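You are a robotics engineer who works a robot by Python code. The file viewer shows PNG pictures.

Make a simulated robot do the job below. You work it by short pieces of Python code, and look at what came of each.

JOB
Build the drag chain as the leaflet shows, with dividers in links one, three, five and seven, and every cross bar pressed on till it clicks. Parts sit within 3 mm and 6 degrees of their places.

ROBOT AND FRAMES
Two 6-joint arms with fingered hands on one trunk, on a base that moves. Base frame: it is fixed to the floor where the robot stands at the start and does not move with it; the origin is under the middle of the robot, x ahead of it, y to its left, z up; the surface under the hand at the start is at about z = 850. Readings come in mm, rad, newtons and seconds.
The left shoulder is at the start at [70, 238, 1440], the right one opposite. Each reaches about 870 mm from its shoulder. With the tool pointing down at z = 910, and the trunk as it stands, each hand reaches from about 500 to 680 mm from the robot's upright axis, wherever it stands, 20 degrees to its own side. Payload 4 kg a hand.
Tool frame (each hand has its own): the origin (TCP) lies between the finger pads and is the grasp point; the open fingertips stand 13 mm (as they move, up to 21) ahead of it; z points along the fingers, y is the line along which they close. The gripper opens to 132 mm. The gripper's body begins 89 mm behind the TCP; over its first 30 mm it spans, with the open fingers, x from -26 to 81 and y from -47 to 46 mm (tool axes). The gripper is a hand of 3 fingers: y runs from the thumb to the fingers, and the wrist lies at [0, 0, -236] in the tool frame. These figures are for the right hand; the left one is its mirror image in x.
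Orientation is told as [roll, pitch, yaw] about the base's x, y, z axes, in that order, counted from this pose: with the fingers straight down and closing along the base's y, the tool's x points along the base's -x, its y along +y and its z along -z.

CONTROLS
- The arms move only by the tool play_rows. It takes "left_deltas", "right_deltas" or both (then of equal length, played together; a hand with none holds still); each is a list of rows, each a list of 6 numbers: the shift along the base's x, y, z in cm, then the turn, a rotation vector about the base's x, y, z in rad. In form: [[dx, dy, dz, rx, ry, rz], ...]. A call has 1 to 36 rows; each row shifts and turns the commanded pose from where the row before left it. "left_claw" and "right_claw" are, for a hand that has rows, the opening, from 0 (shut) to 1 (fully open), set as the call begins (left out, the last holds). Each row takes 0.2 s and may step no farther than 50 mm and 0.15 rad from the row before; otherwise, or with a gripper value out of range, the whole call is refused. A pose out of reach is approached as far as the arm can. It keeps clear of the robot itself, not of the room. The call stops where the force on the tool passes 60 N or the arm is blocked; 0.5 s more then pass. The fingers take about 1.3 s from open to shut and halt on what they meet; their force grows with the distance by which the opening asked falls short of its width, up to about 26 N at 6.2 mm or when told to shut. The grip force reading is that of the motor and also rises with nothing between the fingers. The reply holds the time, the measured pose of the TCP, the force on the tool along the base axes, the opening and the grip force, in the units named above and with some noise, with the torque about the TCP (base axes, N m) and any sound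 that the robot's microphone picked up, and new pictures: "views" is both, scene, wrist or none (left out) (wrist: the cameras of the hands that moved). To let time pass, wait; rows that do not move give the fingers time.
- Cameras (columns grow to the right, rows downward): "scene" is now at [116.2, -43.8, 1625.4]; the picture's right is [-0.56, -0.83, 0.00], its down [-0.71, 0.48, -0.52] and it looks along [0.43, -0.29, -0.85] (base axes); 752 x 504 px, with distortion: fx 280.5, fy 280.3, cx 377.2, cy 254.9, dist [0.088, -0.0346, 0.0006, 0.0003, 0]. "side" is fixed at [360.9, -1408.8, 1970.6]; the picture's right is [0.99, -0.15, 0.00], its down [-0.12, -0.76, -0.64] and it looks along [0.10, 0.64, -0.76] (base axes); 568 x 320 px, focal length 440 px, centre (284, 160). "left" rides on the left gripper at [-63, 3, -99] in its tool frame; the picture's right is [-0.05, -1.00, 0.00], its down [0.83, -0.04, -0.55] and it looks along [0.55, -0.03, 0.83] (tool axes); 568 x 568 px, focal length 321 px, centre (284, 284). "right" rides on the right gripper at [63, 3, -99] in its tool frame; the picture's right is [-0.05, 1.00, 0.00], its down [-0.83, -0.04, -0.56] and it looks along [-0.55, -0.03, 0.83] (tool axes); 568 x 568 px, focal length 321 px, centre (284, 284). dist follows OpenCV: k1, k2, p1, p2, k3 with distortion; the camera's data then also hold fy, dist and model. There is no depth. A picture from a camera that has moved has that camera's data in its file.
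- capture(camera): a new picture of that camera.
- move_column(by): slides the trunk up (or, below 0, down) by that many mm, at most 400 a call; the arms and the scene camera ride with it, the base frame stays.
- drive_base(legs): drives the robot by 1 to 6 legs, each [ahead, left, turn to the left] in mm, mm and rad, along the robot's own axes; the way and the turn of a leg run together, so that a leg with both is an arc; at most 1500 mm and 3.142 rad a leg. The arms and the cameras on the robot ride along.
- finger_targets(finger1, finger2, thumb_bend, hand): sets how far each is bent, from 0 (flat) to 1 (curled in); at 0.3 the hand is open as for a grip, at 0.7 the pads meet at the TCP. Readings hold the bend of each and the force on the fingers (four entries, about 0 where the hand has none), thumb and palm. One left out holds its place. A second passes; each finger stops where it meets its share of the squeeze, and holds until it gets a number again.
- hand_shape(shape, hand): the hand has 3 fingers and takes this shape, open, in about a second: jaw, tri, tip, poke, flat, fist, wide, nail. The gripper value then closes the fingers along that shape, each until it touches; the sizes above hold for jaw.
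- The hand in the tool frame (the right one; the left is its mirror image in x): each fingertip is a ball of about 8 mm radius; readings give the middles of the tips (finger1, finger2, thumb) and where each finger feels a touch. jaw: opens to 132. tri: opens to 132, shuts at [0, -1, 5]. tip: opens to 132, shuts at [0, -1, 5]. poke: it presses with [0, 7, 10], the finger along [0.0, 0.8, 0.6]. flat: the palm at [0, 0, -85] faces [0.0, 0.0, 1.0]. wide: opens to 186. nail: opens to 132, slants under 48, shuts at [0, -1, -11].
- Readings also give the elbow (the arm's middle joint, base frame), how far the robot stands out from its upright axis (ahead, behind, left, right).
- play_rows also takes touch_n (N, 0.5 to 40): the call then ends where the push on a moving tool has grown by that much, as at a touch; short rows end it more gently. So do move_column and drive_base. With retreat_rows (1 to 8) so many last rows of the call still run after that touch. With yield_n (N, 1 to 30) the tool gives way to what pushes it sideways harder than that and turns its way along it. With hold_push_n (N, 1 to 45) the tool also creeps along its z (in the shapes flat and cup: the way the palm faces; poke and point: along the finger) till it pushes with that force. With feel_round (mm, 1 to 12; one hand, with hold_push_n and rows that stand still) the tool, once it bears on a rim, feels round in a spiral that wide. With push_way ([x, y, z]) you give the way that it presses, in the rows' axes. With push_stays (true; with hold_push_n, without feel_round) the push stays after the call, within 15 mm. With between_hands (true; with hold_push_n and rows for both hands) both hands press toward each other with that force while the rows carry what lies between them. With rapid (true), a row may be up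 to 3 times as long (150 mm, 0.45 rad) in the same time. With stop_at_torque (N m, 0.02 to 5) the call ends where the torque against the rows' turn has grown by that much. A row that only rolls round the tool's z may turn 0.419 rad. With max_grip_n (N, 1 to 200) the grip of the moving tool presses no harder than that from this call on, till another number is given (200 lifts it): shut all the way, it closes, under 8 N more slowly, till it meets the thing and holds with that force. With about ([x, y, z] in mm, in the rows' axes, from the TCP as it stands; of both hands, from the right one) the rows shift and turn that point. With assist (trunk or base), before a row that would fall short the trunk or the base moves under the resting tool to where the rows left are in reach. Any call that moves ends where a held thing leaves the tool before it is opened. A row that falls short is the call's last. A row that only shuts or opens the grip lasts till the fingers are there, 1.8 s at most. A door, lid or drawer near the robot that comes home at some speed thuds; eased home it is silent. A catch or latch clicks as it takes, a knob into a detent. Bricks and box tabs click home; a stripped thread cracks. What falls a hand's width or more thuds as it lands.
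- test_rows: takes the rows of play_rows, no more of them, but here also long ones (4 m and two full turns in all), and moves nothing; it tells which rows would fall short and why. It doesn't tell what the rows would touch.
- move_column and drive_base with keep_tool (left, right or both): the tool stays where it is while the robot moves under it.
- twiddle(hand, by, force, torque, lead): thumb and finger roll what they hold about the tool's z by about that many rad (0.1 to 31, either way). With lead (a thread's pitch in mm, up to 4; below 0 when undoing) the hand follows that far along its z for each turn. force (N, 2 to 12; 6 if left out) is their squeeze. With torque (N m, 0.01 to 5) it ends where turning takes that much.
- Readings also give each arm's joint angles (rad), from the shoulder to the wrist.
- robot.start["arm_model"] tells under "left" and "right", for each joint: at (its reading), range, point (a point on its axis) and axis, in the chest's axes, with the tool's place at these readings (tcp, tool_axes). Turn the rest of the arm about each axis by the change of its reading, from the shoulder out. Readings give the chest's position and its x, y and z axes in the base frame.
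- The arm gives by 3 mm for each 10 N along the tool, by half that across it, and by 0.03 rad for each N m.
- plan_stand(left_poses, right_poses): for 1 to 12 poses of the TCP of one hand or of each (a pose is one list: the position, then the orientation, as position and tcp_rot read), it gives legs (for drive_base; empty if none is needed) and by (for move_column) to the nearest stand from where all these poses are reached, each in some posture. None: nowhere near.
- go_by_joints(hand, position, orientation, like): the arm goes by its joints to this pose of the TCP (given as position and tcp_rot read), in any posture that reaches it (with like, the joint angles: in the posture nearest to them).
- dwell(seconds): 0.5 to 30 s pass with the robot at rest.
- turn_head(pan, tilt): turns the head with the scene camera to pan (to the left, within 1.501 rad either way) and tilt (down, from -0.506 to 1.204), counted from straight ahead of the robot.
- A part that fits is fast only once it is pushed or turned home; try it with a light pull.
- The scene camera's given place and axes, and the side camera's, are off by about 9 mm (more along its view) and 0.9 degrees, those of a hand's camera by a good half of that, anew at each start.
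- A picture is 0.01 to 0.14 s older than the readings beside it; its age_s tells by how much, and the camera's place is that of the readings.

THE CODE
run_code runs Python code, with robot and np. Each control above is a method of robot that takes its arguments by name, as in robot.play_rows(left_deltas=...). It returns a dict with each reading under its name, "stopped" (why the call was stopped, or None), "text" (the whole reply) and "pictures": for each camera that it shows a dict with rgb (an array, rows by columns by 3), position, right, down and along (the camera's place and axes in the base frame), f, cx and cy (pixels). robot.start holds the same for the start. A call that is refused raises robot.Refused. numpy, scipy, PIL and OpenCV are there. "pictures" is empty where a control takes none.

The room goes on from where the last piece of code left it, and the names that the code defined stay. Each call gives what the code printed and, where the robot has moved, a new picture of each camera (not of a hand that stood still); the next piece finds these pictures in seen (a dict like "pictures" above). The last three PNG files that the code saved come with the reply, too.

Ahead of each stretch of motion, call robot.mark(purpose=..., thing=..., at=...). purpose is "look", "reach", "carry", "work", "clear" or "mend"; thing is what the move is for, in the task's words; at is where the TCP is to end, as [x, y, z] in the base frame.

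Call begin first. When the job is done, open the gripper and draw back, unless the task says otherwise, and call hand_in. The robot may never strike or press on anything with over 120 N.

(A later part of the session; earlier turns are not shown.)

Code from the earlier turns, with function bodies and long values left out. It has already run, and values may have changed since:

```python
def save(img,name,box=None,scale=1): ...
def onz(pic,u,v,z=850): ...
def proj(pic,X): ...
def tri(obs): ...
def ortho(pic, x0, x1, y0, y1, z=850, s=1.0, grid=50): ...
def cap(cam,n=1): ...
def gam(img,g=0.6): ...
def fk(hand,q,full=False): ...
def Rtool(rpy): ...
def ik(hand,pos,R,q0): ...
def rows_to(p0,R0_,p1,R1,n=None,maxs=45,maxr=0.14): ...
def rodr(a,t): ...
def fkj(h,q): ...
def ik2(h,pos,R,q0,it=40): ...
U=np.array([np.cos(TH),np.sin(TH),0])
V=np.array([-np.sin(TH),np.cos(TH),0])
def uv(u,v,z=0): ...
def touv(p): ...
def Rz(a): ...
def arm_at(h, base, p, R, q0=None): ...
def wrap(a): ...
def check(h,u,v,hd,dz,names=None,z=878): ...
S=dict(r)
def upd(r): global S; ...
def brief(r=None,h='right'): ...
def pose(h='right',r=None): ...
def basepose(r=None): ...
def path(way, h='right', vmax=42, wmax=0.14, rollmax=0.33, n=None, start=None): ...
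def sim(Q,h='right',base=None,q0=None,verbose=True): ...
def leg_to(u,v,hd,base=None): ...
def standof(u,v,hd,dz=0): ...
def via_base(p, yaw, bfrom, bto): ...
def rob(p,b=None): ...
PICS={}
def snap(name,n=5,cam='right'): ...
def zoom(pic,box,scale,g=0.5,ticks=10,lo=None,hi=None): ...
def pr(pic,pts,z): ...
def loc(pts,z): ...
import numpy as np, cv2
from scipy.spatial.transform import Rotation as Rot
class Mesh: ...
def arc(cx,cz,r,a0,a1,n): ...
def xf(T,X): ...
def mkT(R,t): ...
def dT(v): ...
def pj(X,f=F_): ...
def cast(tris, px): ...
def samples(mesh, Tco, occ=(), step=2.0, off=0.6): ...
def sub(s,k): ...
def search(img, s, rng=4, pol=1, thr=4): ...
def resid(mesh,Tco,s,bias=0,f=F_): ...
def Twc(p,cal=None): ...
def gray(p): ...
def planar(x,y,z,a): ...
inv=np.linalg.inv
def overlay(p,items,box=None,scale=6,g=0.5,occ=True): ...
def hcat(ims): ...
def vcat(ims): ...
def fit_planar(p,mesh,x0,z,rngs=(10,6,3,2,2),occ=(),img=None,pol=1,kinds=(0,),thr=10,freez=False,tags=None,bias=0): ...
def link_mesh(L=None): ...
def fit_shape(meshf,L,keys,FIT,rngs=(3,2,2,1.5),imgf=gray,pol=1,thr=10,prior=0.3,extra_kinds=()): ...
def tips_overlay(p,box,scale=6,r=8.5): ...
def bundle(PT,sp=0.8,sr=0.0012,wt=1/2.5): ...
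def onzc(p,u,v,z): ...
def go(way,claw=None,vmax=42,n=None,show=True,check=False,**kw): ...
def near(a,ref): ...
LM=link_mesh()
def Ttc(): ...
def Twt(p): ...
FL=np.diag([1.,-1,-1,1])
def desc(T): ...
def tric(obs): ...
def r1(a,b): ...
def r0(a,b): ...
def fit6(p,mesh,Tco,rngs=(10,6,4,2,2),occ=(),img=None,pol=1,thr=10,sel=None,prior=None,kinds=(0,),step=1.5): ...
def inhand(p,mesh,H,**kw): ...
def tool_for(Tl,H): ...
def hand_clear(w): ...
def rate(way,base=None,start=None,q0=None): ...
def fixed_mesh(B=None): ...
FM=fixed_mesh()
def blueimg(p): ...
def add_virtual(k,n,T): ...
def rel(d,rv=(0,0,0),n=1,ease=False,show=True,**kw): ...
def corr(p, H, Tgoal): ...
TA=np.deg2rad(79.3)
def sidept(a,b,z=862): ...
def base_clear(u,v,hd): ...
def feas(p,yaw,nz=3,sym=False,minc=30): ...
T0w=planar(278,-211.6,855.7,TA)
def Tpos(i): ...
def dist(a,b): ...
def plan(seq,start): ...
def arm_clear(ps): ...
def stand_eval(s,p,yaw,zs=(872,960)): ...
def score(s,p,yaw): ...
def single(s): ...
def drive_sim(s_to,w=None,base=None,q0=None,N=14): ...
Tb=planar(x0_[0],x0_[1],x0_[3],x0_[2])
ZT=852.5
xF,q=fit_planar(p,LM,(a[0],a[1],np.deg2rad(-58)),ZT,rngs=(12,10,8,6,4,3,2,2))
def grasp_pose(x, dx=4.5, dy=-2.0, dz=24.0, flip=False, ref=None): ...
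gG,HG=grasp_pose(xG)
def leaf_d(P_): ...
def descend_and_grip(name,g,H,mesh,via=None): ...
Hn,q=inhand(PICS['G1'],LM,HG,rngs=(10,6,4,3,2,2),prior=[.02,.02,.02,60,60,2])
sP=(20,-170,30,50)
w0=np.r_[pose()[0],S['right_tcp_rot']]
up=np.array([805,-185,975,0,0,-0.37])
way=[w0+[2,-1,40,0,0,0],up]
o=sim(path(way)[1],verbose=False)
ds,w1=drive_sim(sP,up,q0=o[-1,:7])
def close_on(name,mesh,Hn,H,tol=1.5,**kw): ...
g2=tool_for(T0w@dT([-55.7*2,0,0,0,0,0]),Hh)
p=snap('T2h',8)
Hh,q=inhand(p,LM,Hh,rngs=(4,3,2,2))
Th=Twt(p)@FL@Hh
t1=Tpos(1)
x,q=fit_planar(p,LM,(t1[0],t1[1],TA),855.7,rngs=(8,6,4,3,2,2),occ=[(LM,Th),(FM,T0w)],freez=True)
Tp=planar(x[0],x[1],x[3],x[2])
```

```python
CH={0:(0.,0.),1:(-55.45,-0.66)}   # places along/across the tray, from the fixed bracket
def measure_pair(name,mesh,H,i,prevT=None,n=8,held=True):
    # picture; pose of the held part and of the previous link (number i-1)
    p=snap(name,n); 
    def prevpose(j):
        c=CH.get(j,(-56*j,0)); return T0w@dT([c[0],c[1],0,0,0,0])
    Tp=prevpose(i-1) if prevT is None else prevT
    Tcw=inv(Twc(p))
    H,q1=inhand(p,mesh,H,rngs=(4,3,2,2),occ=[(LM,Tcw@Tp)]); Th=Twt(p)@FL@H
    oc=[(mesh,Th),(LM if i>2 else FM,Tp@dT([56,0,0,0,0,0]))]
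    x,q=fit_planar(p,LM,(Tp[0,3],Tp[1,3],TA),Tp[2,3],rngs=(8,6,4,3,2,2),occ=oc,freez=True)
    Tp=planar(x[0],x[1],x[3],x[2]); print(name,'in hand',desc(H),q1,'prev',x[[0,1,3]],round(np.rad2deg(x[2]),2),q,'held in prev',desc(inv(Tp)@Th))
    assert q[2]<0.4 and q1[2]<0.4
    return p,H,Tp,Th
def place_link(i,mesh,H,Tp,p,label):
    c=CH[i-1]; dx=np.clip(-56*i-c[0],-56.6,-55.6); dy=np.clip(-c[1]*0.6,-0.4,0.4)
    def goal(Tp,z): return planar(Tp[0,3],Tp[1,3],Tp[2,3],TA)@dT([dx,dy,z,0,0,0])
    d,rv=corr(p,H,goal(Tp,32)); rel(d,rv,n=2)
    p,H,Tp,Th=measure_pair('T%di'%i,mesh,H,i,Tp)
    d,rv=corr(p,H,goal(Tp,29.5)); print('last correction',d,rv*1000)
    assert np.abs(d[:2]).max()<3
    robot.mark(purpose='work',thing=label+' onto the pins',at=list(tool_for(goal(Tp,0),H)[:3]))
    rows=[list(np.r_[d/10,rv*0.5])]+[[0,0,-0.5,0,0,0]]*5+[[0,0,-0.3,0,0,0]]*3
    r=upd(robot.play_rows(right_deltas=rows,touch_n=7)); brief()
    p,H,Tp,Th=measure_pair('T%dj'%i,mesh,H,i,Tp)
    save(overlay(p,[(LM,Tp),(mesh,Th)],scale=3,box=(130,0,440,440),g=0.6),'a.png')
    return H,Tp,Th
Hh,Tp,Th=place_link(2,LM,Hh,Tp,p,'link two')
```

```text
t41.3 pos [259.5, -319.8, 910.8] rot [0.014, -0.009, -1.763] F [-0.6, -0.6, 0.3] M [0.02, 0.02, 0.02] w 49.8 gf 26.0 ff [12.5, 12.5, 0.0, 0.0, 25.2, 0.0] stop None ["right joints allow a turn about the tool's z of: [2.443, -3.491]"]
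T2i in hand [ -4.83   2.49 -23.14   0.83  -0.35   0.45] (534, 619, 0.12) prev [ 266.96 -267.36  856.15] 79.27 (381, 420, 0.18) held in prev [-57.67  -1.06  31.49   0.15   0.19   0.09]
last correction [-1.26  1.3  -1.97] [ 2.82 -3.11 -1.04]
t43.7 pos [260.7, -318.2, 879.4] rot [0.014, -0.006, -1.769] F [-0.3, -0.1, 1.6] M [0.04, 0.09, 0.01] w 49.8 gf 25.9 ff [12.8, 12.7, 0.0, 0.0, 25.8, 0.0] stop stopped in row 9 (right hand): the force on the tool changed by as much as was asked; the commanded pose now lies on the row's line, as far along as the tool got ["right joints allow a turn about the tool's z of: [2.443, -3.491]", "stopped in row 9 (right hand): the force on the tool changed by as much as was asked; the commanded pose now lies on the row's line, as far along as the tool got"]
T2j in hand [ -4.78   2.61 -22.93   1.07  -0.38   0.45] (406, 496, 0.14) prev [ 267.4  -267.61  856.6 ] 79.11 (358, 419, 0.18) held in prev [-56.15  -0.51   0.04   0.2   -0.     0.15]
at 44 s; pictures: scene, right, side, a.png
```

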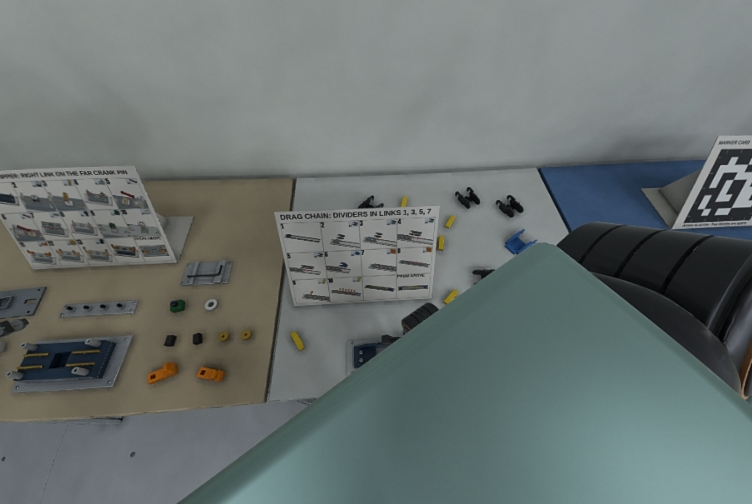

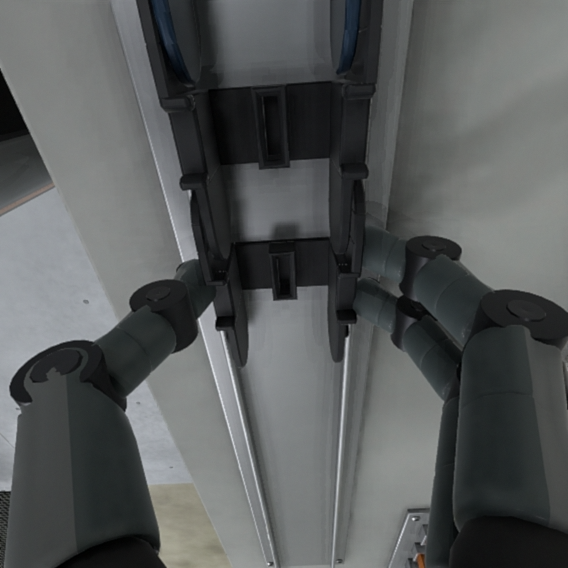

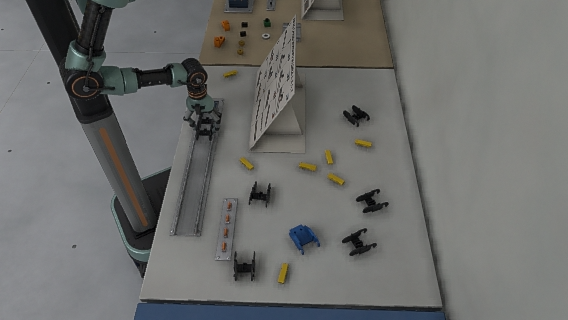

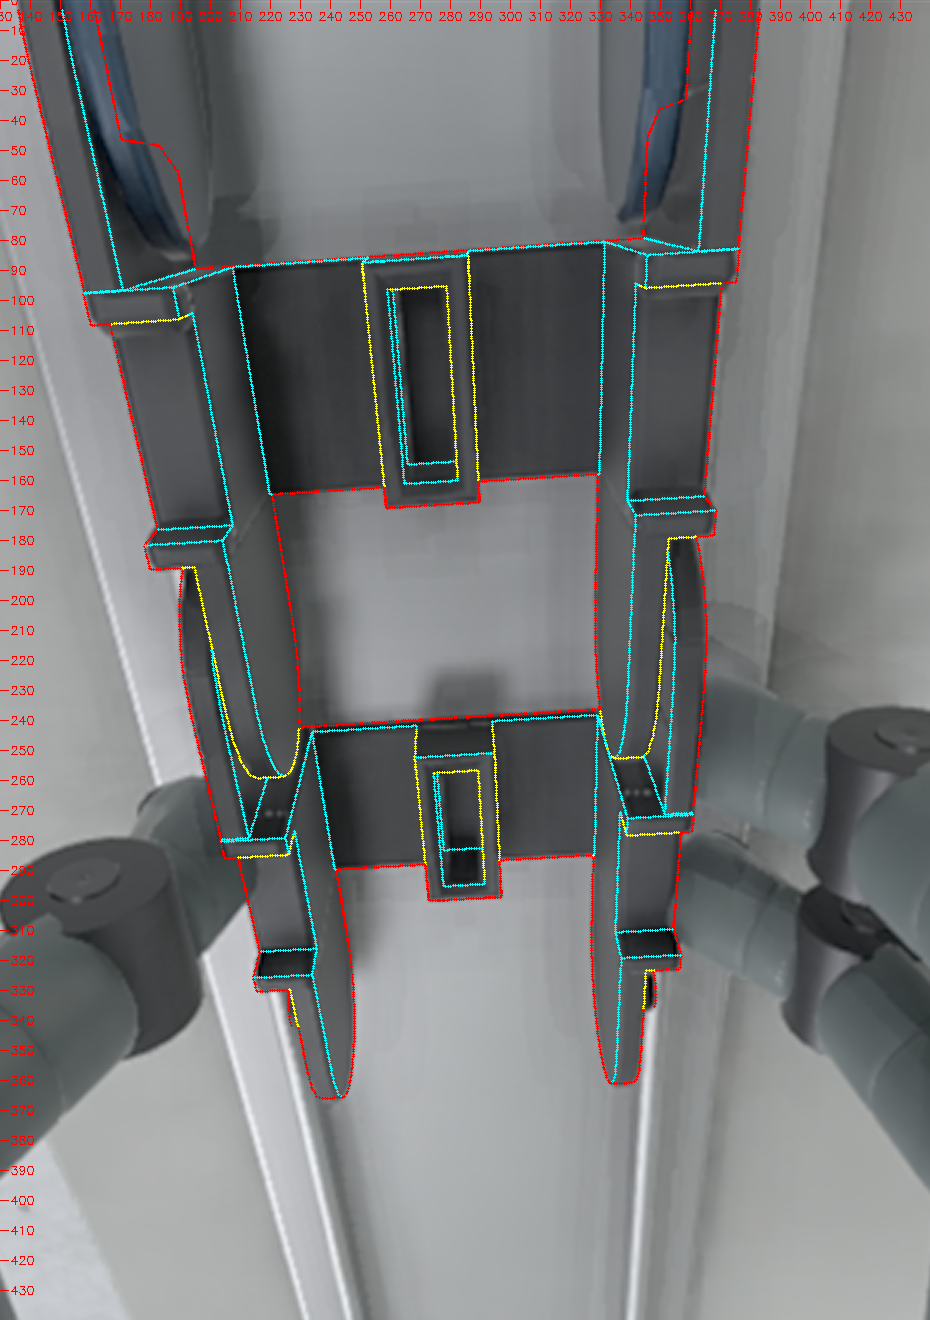

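```python
CH[2]=(CH[1][0]-56.15,CH[1][1]-0.5)
for s in [(100,-230,70,50),(110,-220,68,50),(115,-230,66,50),(110,-240,75,50),(115,-210,64,50)]:
    e=stand_eval(s,(797.5,-335.5),-61.2,zs=(876,985)); print(s,np.round(base_clear(*s[:3])),e[0],e[1][0])
sF=(112,-225,68,50); b=basepose(); p0=pose()[0]
wF=via_base([805,-335,985],np.deg2rad(-61.2),b,standof(*sF)); print(wF)
way=[[p0[0],p0[1]-3,920,0,0,-1.76],[290,-440,925,0,0,-1.76],[400,-585,940,0,0,-1.75],wF]
print(rate(way)); o=sim(path(way)[1],verbose=False); print(drive_sim(sF,wF,q0=o[-1,:7]))
sP=(0,-290,30,50)
ds,w1=drive_sim(sP,[805,-335,975,0,0,-1.07],base=standof(*sF),q0=o[-1,:7]); print(ds,w1)
g3=tool_for(T0w@dT([-168,0,0,0,0,0]),planar(4.5,2,-23.5,np.pi)); print(g3)
way2=[[365,-690,930,0,0,-0.9],[270,-540,922,0,0,0.3],g3+[0,0,38,0,0,0]]; print(rate(way2,base=standof(*sP),start=w1,q0=o[-1,:7]))
print(stand_eval(sP,(414.6,-620.6),71.7))
```

```text
(100, -230, 70, 50) [59. 84.] (array([ 0.1 ,  0.85,  0.  ,  0.58,  1.03, -1.05, -0.26]), 0.013146256356193854, 67.61535667512828) [-0.39  1.22  0.    1.14  1.42 -1.07  0.08]
(110, -220, 68, 50) [52. 72.] (array([ 0.05,  0.84,  0.  ,  0.69,  1.01, -1.07, -0.2 ]), 0.19060762345843896, 65.738382443118) [-0.38  1.21  0.    1.2   1.38 -1.09  0.11]
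(115, -230, 66, 50) [51. 80.] (array([ 0.12,  0.79,  0.  ,  0.71,  0.92, -1.1 , -0.18]), 0.07287074436099505, 61.21115112314595) [-0.23  1.12  0.    1.21  1.22 -1.2   0.13]
(110, -240, 75, 50) [41. 85.] (array([-0.13,  0.92,  0.  ,  0.71,  1.21, -1.  , -0.17]), 0.005417495303104118, 78.41581183406385) [-0.93  1.5   0.    1.21  1.96 -0.71  0.05]
(115, -210, 64, 50) [54. 62.] (array([ 0.13,  0.79,  0.  ,  0.71,  0.9 , -1.11, -0.2 ]), 0.06257090213390917, 59.645104328736224) [-0.21  1.1   0.    1.21  1.2  -1.21  0.1 ]
[513.2540496103051, -691.3214348831739, 985, 0, 0, -1.722693192881052]
{'n': 15, 'err': 0.3, 'q1': -0.88, 'q2': (-0.03, 1.29), 'q4': (1.16, 2.14), 'q6': -1.45, 'q7': (0.09, 0.97), 'arm': 158, 'hand': 62}
({'arm': 137, 'hand': 88, 'column': 50, 'legs': 75, 'wall': 59}, array([ 805.  , -335.  ,  985.  ,    0.  ,    0.  ,   -1.07]))
{'arm': 137, 'hand': 105, 'column': 50, 'legs': 75, 'wall': 59} [ 470.1  -811.33  975.      0.      0.     -1.73]
[ 245.68 -371.89  879.2     0.      0.      1.38]
{'n': 23, 'err': 0.2, 'q1': -0.75, 'q2': (-0.27, 1.18), 'q4': (1.13, 2.1), 'q6': -1.51, 'q7': (-2.72, 0.08), 'arm': 228, 'hand': 98}
[(array([-0.26,  0.66,  0.  ,  1.46,  0.68, -1.22, -2.55]), 0.2636858888086341, 156.1871034927526), (array([-0.4 ,  0.94,  0.  ,  1.75,  0.89, -1.28, -2.32]), 0.06687570587632795, 179.3237713068794)]
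at 44 s; pictures: none, as the robot has not moved
```

```python
def release(label,claw=0.68,up=45):
    robot.mark(purpose='clear',thing=label,at=list(pose()[0]+[0,0,up]))
    r=upd(robot.play_rows(right_deltas=[[0]*6],right_claw=claw)); brief()
release('link two')
p,Hx,Tp,Th=measure_pair('T2l',LM,Hh,2,Tp)
robot.mark(purpose='reach',thing='link three, behind the leaflet',at=[797,-335,877])
go(way,check=True)
r=upd(robot.drive_base(legs=[leg_to(*sF[:3])])); brief()
p=snap('F0',6)
xF,q=fit_planar(p,LM,xF[:3],ZT,rngs=(8,6,4,3,2,2),freez=True); print(xF,q)
gF,HF=grasp_pose(xF,flip=True); print(gF,rate([gF]))
```

```text
t45.2 pos [260.2, -317.9, 879.2] rot [0.018, -0.005, -1.769] F [-0.6, 0.1, 0.0] M [0.0, -0.03, 0.01] w 87.9 gf 0.1 ff [0.0, 0.0, 0.1, 0.0, 0.0, 0.0] stop None ["right joints allow a turn about the tool's z of: [2.443, -3.491]"]
T2l in hand [ -4.86   2.11 -22.77   1.24  -0.3    0.48] (468, 493, 0.14) prev [ 267.5  -267.38  856.  ] 78.93 (364, 418, 0.2) held in prev [-56.04  -0.43   0.05   0.16   0.04   0.15]
t49.3 pos [514.3, -690.2, 984.6] rot [-0.004, 0.002, -1.724] F [0.6, -0.3, -0.5] M [0.0, 0.01, 0.01] w 88.0 gf 0.0 ff [0.0, 0.0, 0.0, 0.1, 0.0, 0.1] stop None ["right joints allow a turn about the tool's z of: [2.793, -2.967]"]
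t52.0 pos [802.4, -346.1, 986.1] rot [-0.006, 0.003, -1.086] F [0.0, -0.4, 0.2] M [0.02, 0.01, 0.02] w 88.0 gf 0.0 ff [0.0, 0.1, 0.0, 0.0, 0.0, 0.0] stop None []
[ 795.39 -331.68   -1.06  852.73] (242, 304, 0.15)
[ 799.32 -334.64  876.73    0.      0.     -1.06] {'n': 3, 'err': 0.3, 'q1': -0.31, 'q2': (0.82, 1.17), 'q4': (0.69, 1.16), 'q6': -1.16, 'q7': (-0.2, 0.1), 'arm': 64, 'hand': 121}
at 52 s; pictures: scene, right, left, side
```

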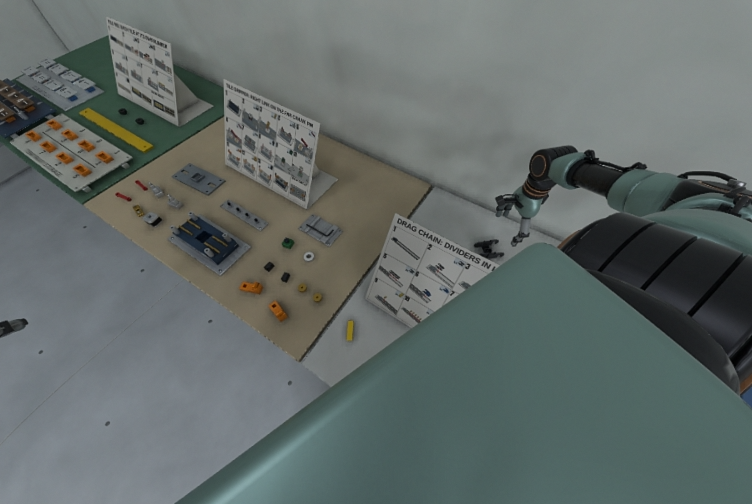

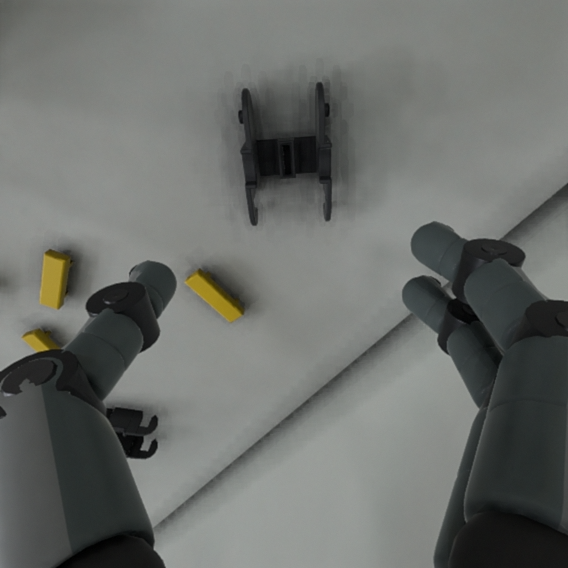

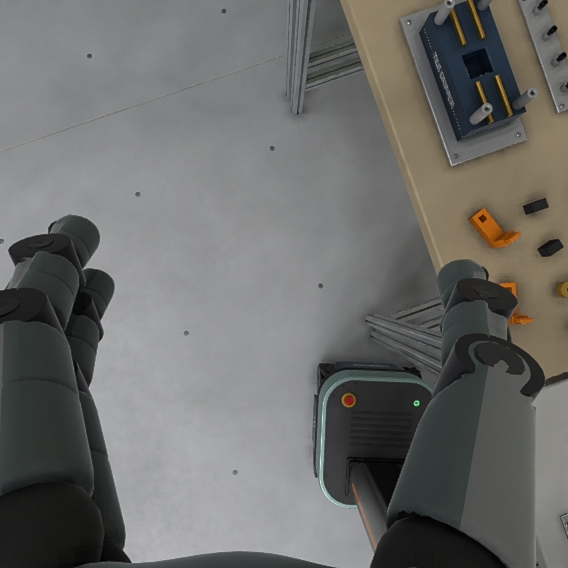

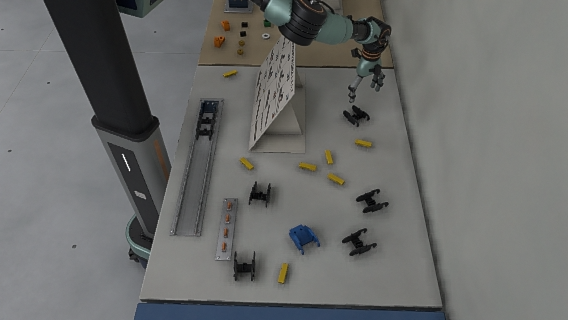

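```python
robot.mark(purpose='reach',thing='link three',at=list(gF[:3]))
Hh=descend_and_grip('F',gF-[0,0,0.7,0,0,0],HF,LM)
assert 46<S['right_grip_width']<56 and S['right_gripper_force']>20
g3=tool_for(T0w@dT([-168,0,0,0,0,0]),Hh)
robot.mark(purpose='carry',thing='link three',at=list(g3[:3]))
sP=(0,-265,30,50)
w0=np.r_[pose()[0],S['right_tcp_rot']]; up=np.r_[w0[:2],945,0,0,w0[5]]
o=sim(path([up])[1],verbose=False); ds,w1=drive_sim(sP,up,q0=o[-1,:7]); print(ds,w1); assert min(ds['arm'],ds['hand'])>35
go(up,check=True)
r=upd(robot.drive_base(legs=[leg_to(*sP[:3])])); brief()
p=snap('F3',5); Hh,q=inhand(p,LM,Hh,rngs=(4,3,2,2)); print(desc(Hh),q)
g3=tool_for(T0w@dT([-168,-0.7,0,0,0,0]),Hh)
way2=[[375,-660,932,0,0,-0.7],[285,-520,924,0,0,0.45],g3+[0,0,38,0,0,0]]; print(rate(way2))
go(way2,check=True)
p,Hh,Tp,Th=measure_pair('T3h',LM,Hh,3)
save(overlay(p,[(LM,Tp),(LM,Th),(LM,Tp@dT([56,0,0,0,0,0]))],scale=3.5,box=(150,140,420,450),g=0.6),'a.png')
```

```text
t53.5 pos [800.4, -333.7, 874.6] rot [0.003, 0.001, -1.065] F [-0.7, -0.7, 0.0] M [0.02, 0.0, 0.0] w 88.0 gf 0.0 ff [0.0, 0.0, 0.0, 0.1, 0.0, 0.1] stop None ["right joints allow a turn about the tool's z of: [3.142, -2.793]"]
before closing [   5.77    2.7   -22.99   -0.06   -0.   -179.93] (555, 659, 0.2)
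t55.6 pos [800.7, -333.6, 874.9] rot [0.0, 0.002, -1.069] F [0.0, -0.6, -0.3] M [0.01, -0.01, 0.0] w 50.2 gf 25.3 ff [9.4, 9.3, 0.0, 0.0, 18.7, 0.0] stop None ["right joints allow a turn about the tool's z of: [3.142, -2.793]"]
held [   5.87    1.89  -23.24   -0.62   -0.17 -179.5 ] (499, 660, 0.19)
{'arm': 101, 'hand': 92, 'column': 51, 'legs': 76, 'wall': 63} [ 479.67 -774.66  945.      0.      0.     -1.72]
t56.5 pos [799.4, -335.5, 944.9] rot [0.002, 0.0, -1.069] F [0.7, -0.9, -0.5] M [0.03, 0.0, -0.02] w 49.7 gf 26.0 ff [12.4, 12.4, 0.0, 0.0, 24.9, 0.0] stop None ["right joints allow a turn about the tool's z of: [2.967, -2.967]"]
t59.1 pos [483.1, -767.6, 946.3] rot [0.003, 0.003, -1.706] F [-0.4, -0.3, -0.5] M [0.01, 0.01, 0.03] w 49.7 gf 26.0 ff [12.1, 12.2, 0.0, 0.1, 24.5, 0.0] stop None []
[   5.49    1.35  -22.74   -0.66   -0.39 -179.57] (525, 661, 0.19)
{'n': 23, 'err': 0.2, 'q1': -0.75, 'q2': (-0.15, 1.16), 'q4': (1.07, 2.1), 'q6': -1.51, 'q7': (-2.66, 0.03), 'arm': 213, 'hand': 87}
t64.9 pos [249.1, -371.0, 915.8] rot [0.015, 0.009, 1.378] F [-0.1, -0.3, -0.4] M [-0.03, 0.02, -0.01] w 49.9 gf 26.5 ff [12.1, 12.3, 0.0, 0.0, 24.5, 0.0] stop None ["right joints allow a turn about the tool's z of: [5.585, -0.349]"]
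T3h in hand [   5.45    1.39  -22.9    -0.73   -0.39 -179.6 ] (485, 586, 0.21) prev [ 256.55 -322.99  854.46] 79.14 (133, 146, 0.1) held in prev [-54.78  -2.45  37.09  -0.01   0.02   0.07]
at 65 s; pictures: scene, right, left, side, a.png
```

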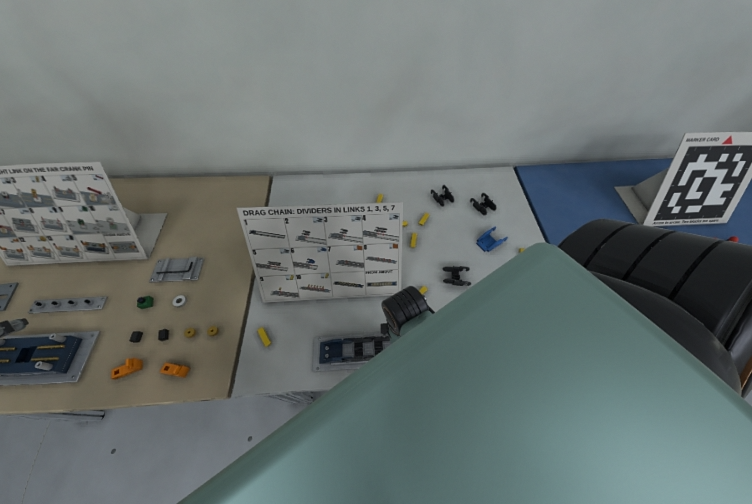

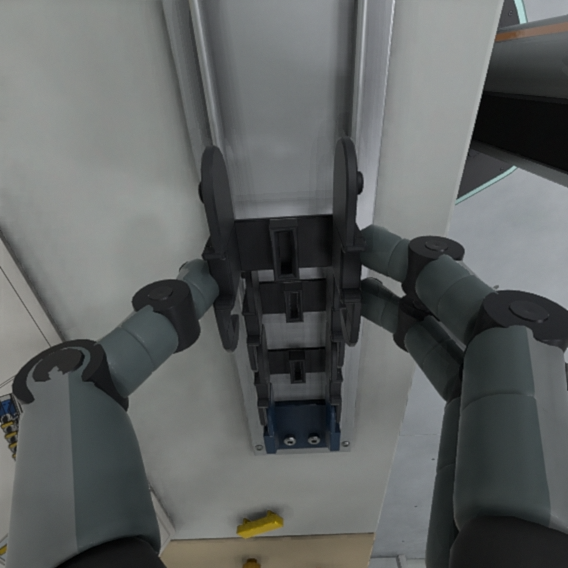

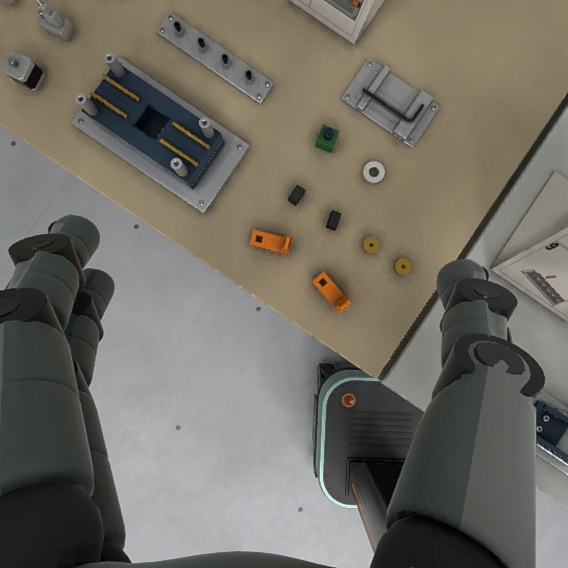

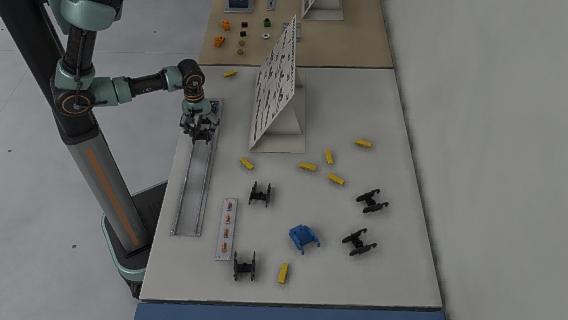

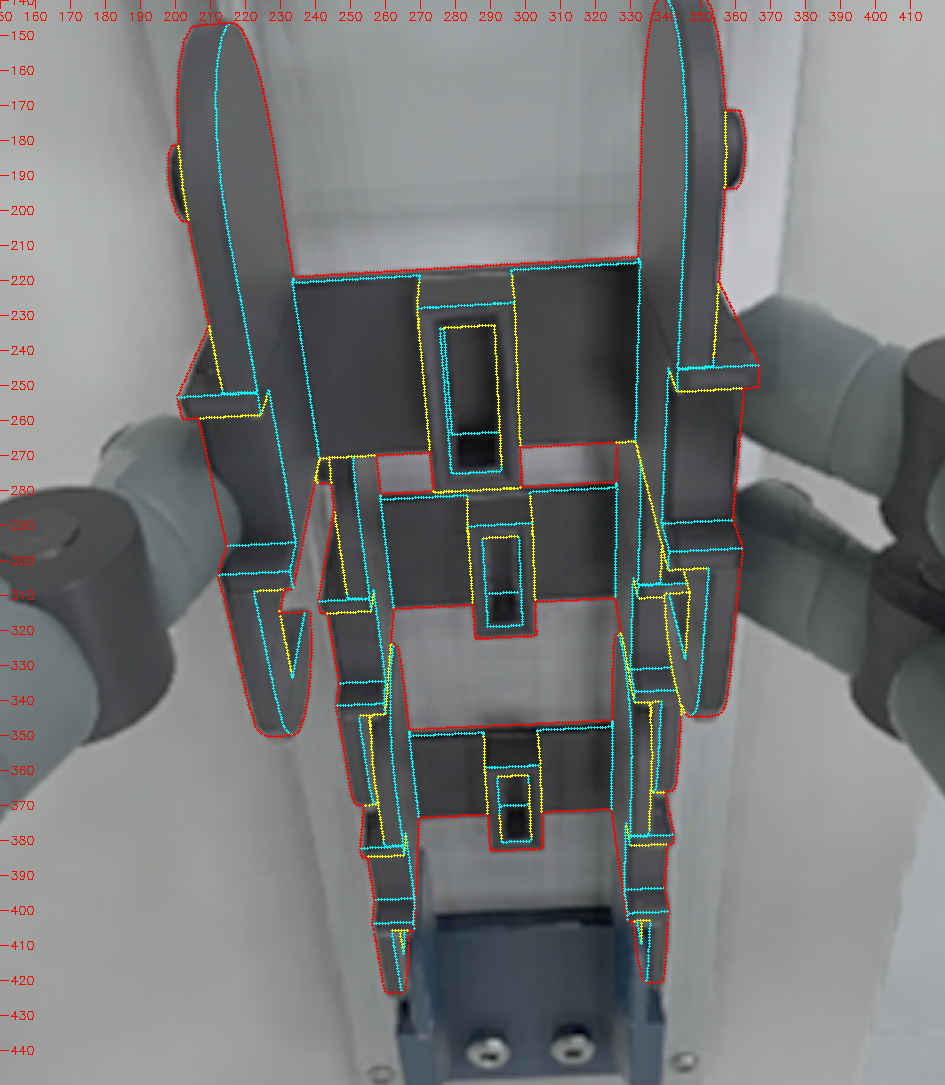

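```python
def merge(items):
    M=Mesh(); M.tri=np.concatenate([xf(T,m.tri.reshape(-1,3)).reshape(-1,3,3) for m,T in items]); M.edg=np.concatenate([xf(T,m.edg.reshape(-1,3)).reshape(-1,2,3) for m,T in items]); M.tag=np.concatenate([m.tag for m,T in items]); return M
def chain_mesh(i,js):
    return merge([(LM if j else FM,planar(CH[j][0]-CH[i][0],CH[j][1]-CH[i][1],0,0)) for j in js])
_mp=measure_pair
def measure_pair(name,mesh,H,i,prevT=None,n=8,pic=None):
    p=snap(name,n) if pic is None else pic
    c=CH[i-1]; Tp=T0w@dT([c[0],c[1],0,0,0,0]) if prevT is None else prevT
    Tcw=inv(Twc(p)); flip=H[0,0]<0
    PM=chain_mesh(i-1,range(max(0,i-3),i)) if flip else LM
    H,q1=inhand(p,mesh,H,rngs=(4,3,2,2),occ=[(PM,Tcw@Tp)]); Th=Twt(p)@FL@H
    oc=[(mesh,Th)]+([] if flip else [(LM if i>2 else FM,Tp@dT([56,0,0,0,0,0]))])
    x,q=fit_planar(p,PM,(Tp[0,3],Tp[1,3],TA),Tp[2,3],rngs=(8,6,4,3,2,2),occ=oc,freez=True)
    Tp=planar(x[0],x[1],x[3],x[2]); print(name,'in hand',desc(H),q1,'prev',x[[0,1,3]],round(np.rad2deg(x[2]),2),q,'held in prev',desc(inv(Tp)@Th))
    assert q[2]<0.4 and q1[2]<0.4
    return p,H,Tp,Th
p,Hh,Tp,Th=measure_pair('T3h',LM,Hh,3,pic=PICS['T3h'])
```

```text
T3h in hand [   5.45    1.39  -22.9    -0.73   -0.39 -179.6 ] (485, 586, 0.21) prev [ 256.42 -323.43  855.23] 78.91 (369, 401, 0.18) held in prev [-54.31  -2.72  36.32  -0.01   0.02   0.3 ]
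at 65 s; pictures: none, as the robot has not moved
```

```python
Hh,Tp,Th=place_link(3,LM,Hh,Tp,p,'link three')
```

```text
t65.7 pos [245.8, -372.3, 909.8] rot [0.015, 0.009, 1.378] F [-0.5, -0.6, -0.2] M [0.02, 0.0, 0.02] w 49.9 gf 26.0 ff [12.2, 12.3, 0.0, 0.0, 24.4, 0.0] stop None ["right joints allow a turn about the tool's z of: [5.585, -0.349]"]
T3i in hand [   5.45    1.37  -22.9    -0.72   -0.4  -179.57] (490, 581, 0.19) prev [ 255.52 -321.96  857.28] 78.99 (380, 420, 0.15) held in prev [-57.3   -0.83  32.11   0.15   0.06   0.33]
last correction [-0.8   1.05 -2.61] [ 0.47 -2.8  -0.38]
t68.2 pos [245.0, -371.4, 878.1] rot [0.014, 0.009, 1.378] F [-0.1, 0.1, 1.7] M [-0.03, -0.03, -0.01] w 50.1 gf 26.2 ff [13.2, 13.0, 0.1, 0.0, 26.0, 0.1] stop stopped in row 9 (right hand): the force on the tool changed by as much as was asked; the commanded pose now lies on the row's line, as far along as the tool got ["right joints allow a turn about the tool's z of: [5.585, -0.349]", "stopped in row 9 (right hand): the force on the tool changed by as much as was asked; the commanded pose now lies on the row's line, as far along as the tool got"]
T3j in hand [   5.52    1.31  -22.66   -0.73   -0.47 -179.59] (439, 560, 0.17) prev [ 255.92 -322.64  857.24] 78.8 (461, 508, 0.23) held in prev [-55.37  -0.35  -0.18   0.04  -0.04   0.46]
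at 68 s; pictures: scene, right, side, a.png
```

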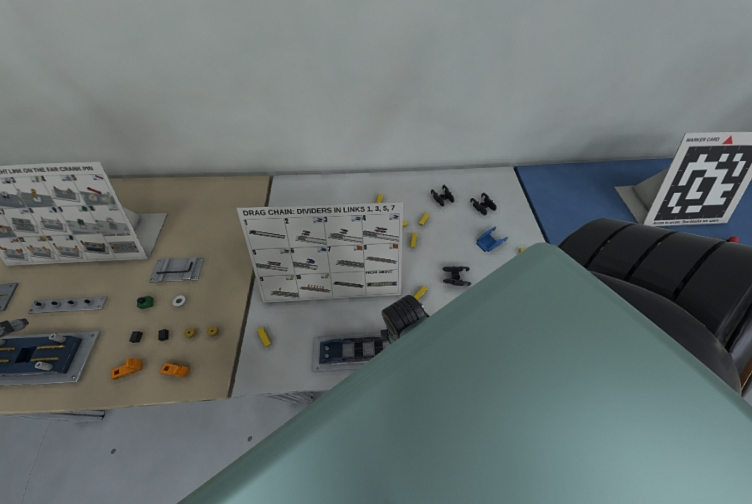

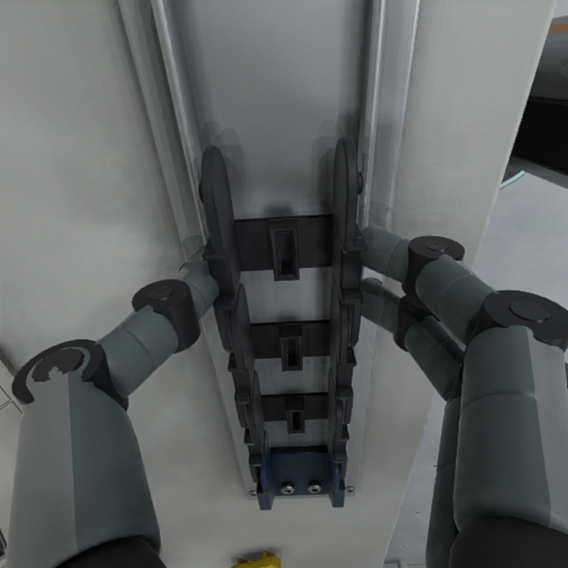

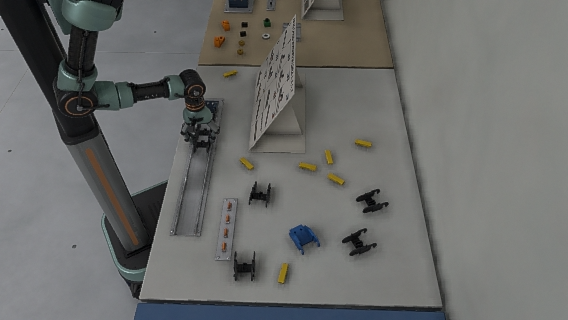

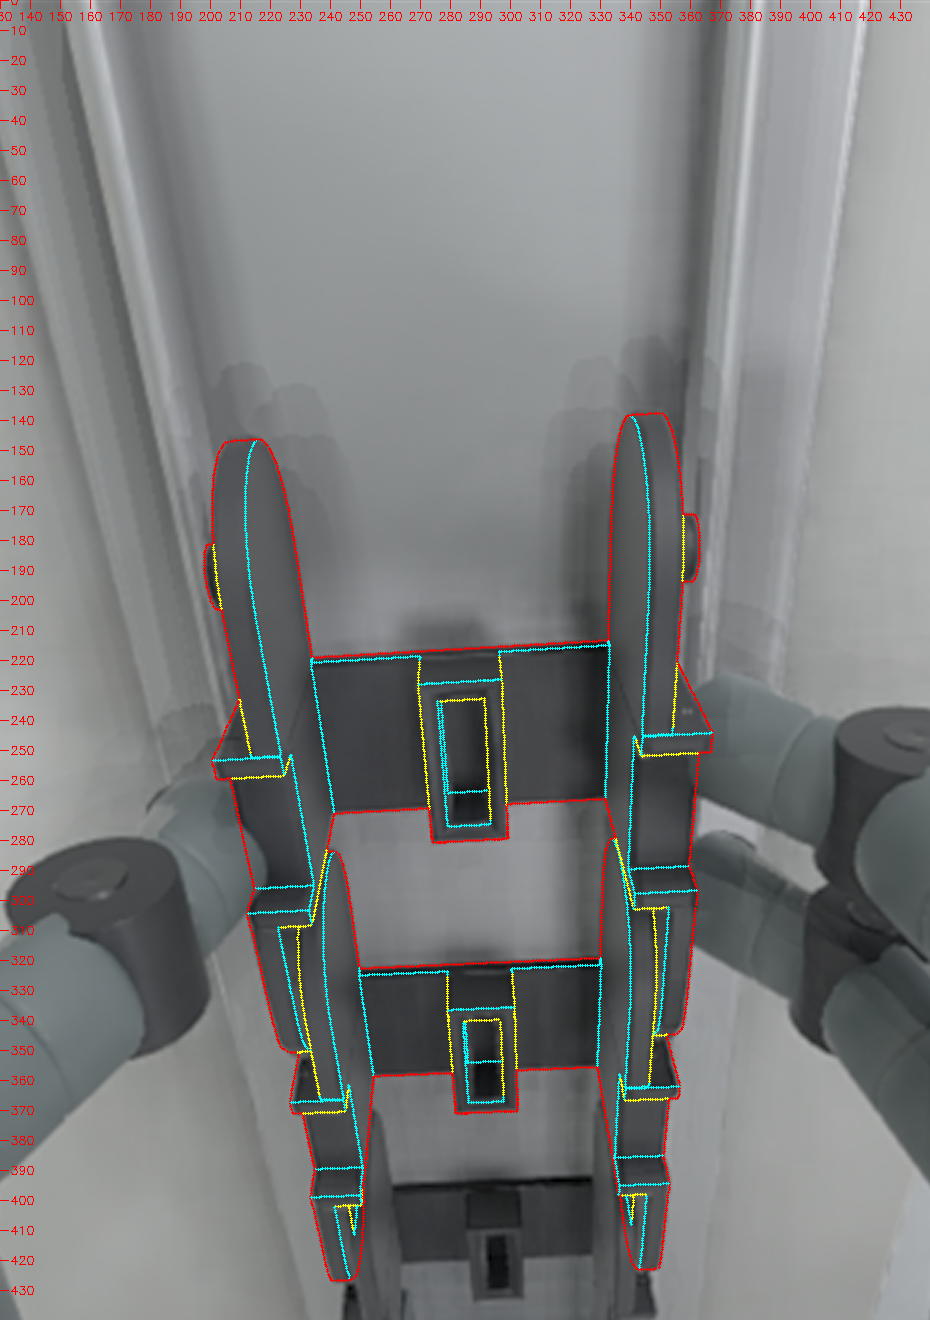

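```python
CH[3]=(CH[2][0]-55.37,CH[2][1]-0.35)
release('link three')
p,Hx,Tp,Th=measure_pair('T3l',LM,Hh,3,Tp)
def rect(p,T,x0,x1,y0,y1,z,s=8,g=0.7,grid=5):
    xs=np.arange(x1,x0,-1/s);ys=np.arange(y1,y0,-1/s); X,Y=np.meshgrid(xs,ys,indexing='ij')
    q=pj(xf(inv(Twc(p))@T,np.c_[X.ravel(),Y.ravel(),np.full(X.size,z)])).reshape(X.shape+(2,)).astype(np.float32)
    im=np.ascontiguousarray(gam(np.clip(cv2.remap(p['f32'].astype(np.float32),q[...,0],q[...,1],cv2.INTER_CUBIC),0,255),g))
    if grid:
        for y in range(int(np.ceil(y0/grid))*grid,int(y1)+1,grid):
            c=int(round((y1-y)*s)); cv2.line(im,(c,0),(c,10),(255,0,0),1); cv2.putText(im,str(y),(c-8,22),0,0.35,(255,0,0),1)
        for x in range(int(np.ceil(x0/grid))*grid,int(x1)+1,grid):
            c=int(round((x1-x)*s)); cv2.line(im,(0,c),(10,c),(255,0,0),1); cv2.putText(im,str(x),(12,c+4),0,0.35,(255,0,0),1)
    return im
Tcw=inv(Twc(p)); items={j:Th@dT([CH[j][0]-CH[3][0],CH[j][1]-CH[3][1],0,0,0,0]) for j in range(4)}
for j in (2,1,0):
    x,q=fit_planar(p,LM if j else FM,(items[j][0,3],items[j][1,3],TA),Th[2,3],rngs=(4,3,2,2),occ=[(LM if k else FM,items[k]) for k in items if k!=j],img=None if j else blueimg(p))
    print(j,desc(inv(Th)@planar(x[0],x[1],x[3],x[2])),q)
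save(vcat([rect(p,Th,-85,-45,-55,55,8,s=10),rect(p,Th,-85,-45,-55,55,0,s=10),rect(PICS['T1l'],Tb@dT([-55.45,-0.66,0,0,0,0]),-110,-60,-55,55,8,s=10)]),'a.png')
```

```text
t69.8 pos [244.9, -371.3, 877.9] rot [0.015, 0.009, 1.378] F [-0.3, 0.4, -0.3] M [-0.03, -0.01, -0.01] w 87.9 gf 0.1 ff [0.0, 0.0, 0.0, 0.0, 0.0, 0.1] stop None ["right joints allow a turn about the tool's z of: [5.585, -0.349]"]
T3l in hand [   5.52    1.4   -22.37   -0.82   -0.48 -179.62] (491, 559, 0.19) prev [ 255.96 -322.63  857.38] 78.81 (466, 508, 0.27) held in prev [-55.29  -0.24  -0.22  -0.04  -0.06   0.41]
2 [55.45 -0.1  -0.06  0.04  0.06 -0.11] (208, 224, 0.13)
1 [111.62  -0.25  -0.11   0.04   0.06   0.02] (157, 172, 0.16)
0 [168.62   0.35  -0.17   0.04   0.06   0.21] (102, 118, 0.38)
at 70 s; pictures: scene, right, side, a.png
```

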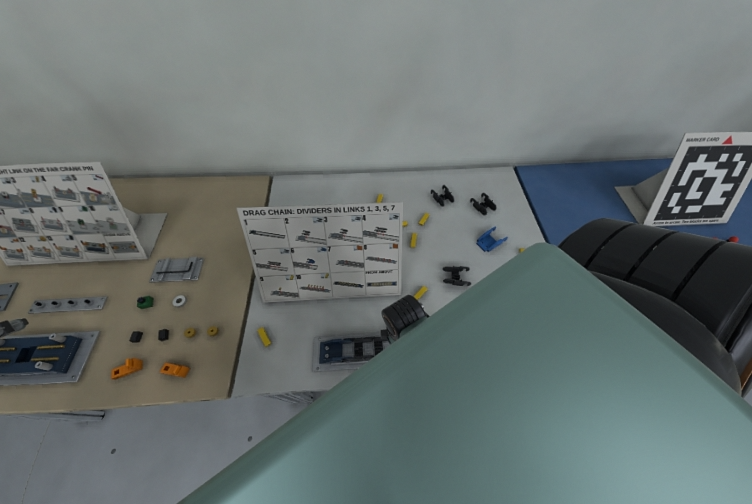

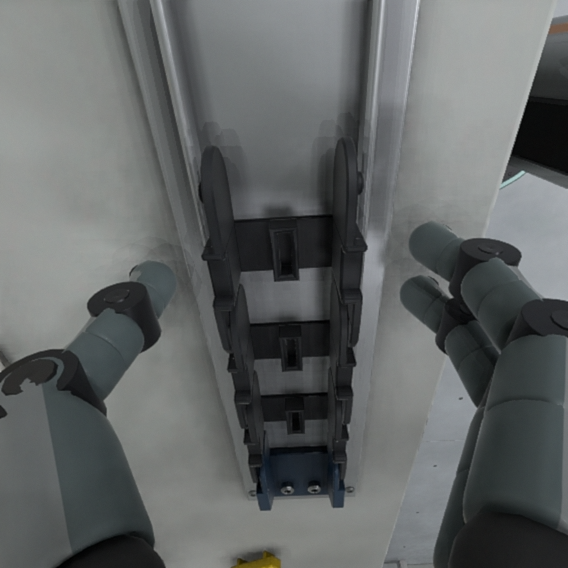

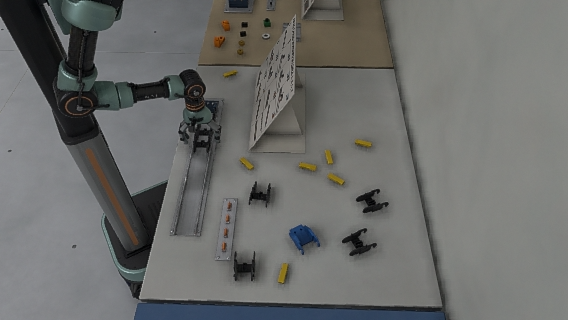

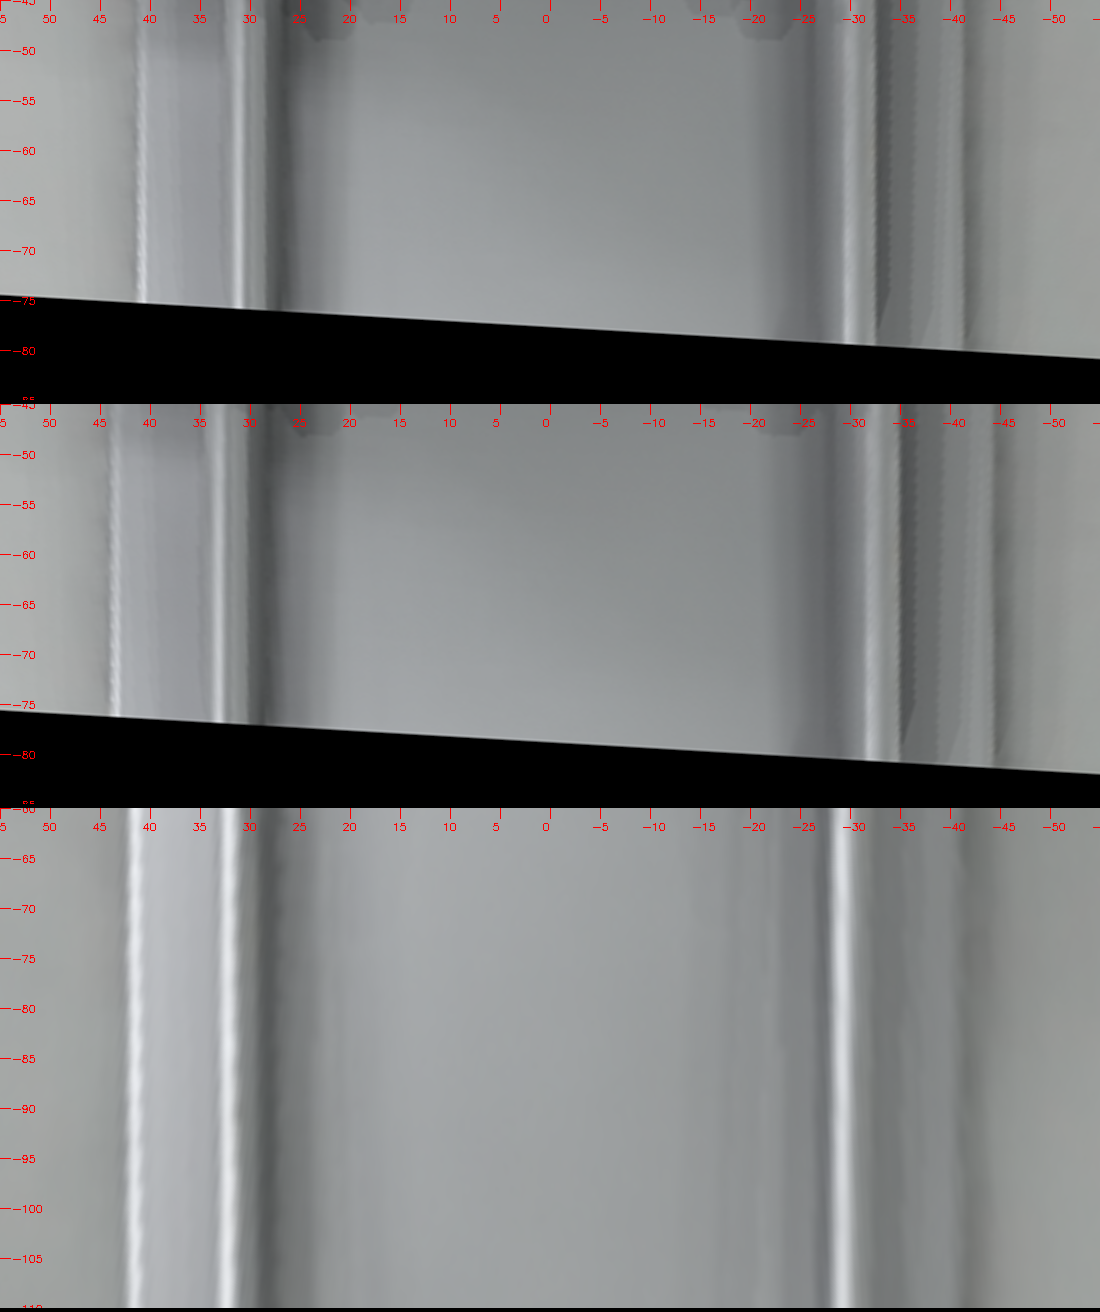

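```python
CH[1]=(-55.7,-0.5);CH[2]=(-111.8,-0.3);CH[3]=(-167.2,0.0)
xA=np.array([414.6,-620.6,-1.895,ZT]); gA,HA=grasp_pose(xA); print(gA)
p0=pose()[0]
robot.mark(purpose='reach',thing='link four',at=list(gA[:3]))
way=[[p0[0]+1,p0[1]-3,918,0,0,1.38],[320,-500,930,0,0,1.32],gA+[0,0,55,0,0,0]]; print(rate(way))
go(way,check=True)
p=snap('A0',6)
xA,q=fit_planar(p,LM,xA[:3],ZT,rngs=(8,6,4,3,2,2),freez=True); print(xA,q); assert q[2]<0.3
gA,HA=grasp_pose(xA)
Hh=descend_and_grip('A',gA,HA,LM)
```

```text
[ 411.27 -624.23  876.5     0.      0.      1.25]
{'n': 11, 'err': 0.3, 'q1': -0.58, 'q2': (-0.12, 0.95), 'q4': (1.64, 2.1), 'q6': -1.52, 'q7': (-2.65, -2.26), 'arm': 169, 'hand': 62}
t72.5 pos [411.3, -625.0, 931.4] rot [-0.003, -0.006, 1.247] F [-0.6, -0.4, -0.6] M [0.01, 0.03, 0.02] w 88.0 gf 0.0 ff [0.0, 0.0, 0.0, 0.1, 0.0, 0.0] stop None ["right joints allow a turn about the tool's z of: [5.236, -0.524]"]
[ 413.74 -618.99   -1.9   852.31] (308, 340, 0.14)
t74.0 pos [409.1, -622.6, 877.2] rot [-0.001, 0.003, 1.247] F [0.6, 0.2, 0.1] M [0.01, 0.0, -0.03] w 88.0 gf 0.0 ff [0.0, 0.1, 0.1, 0.1, 0.1, 0.0] stop None ["right joints allow a turn about the tool's z of: [5.411, -0.349]"]
before closing [ -4.     3.07 -25.17   0.03   0.06  -0.1 ] (578, 629, 0.15)
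t76.1 pos [409.2, -622.7, 877.4] rot [-0.001, 0.003, 1.247] F [-0.9, -0.4, 0.0] M [0.02, 0.06, 0.0] w 51.8 gf 26.1 ff [4.0, 3.6, 0.0, 0.0, 7.6, 0.0] stop None ["right joints allow a turn about the tool's z of: [5.411, -0.349]"]
held [ -4.34   2.71 -25.3   -0.24   0.14  -0.55] (520, 626, 0.15)
at 76 s; pictures: scene, right, side
```

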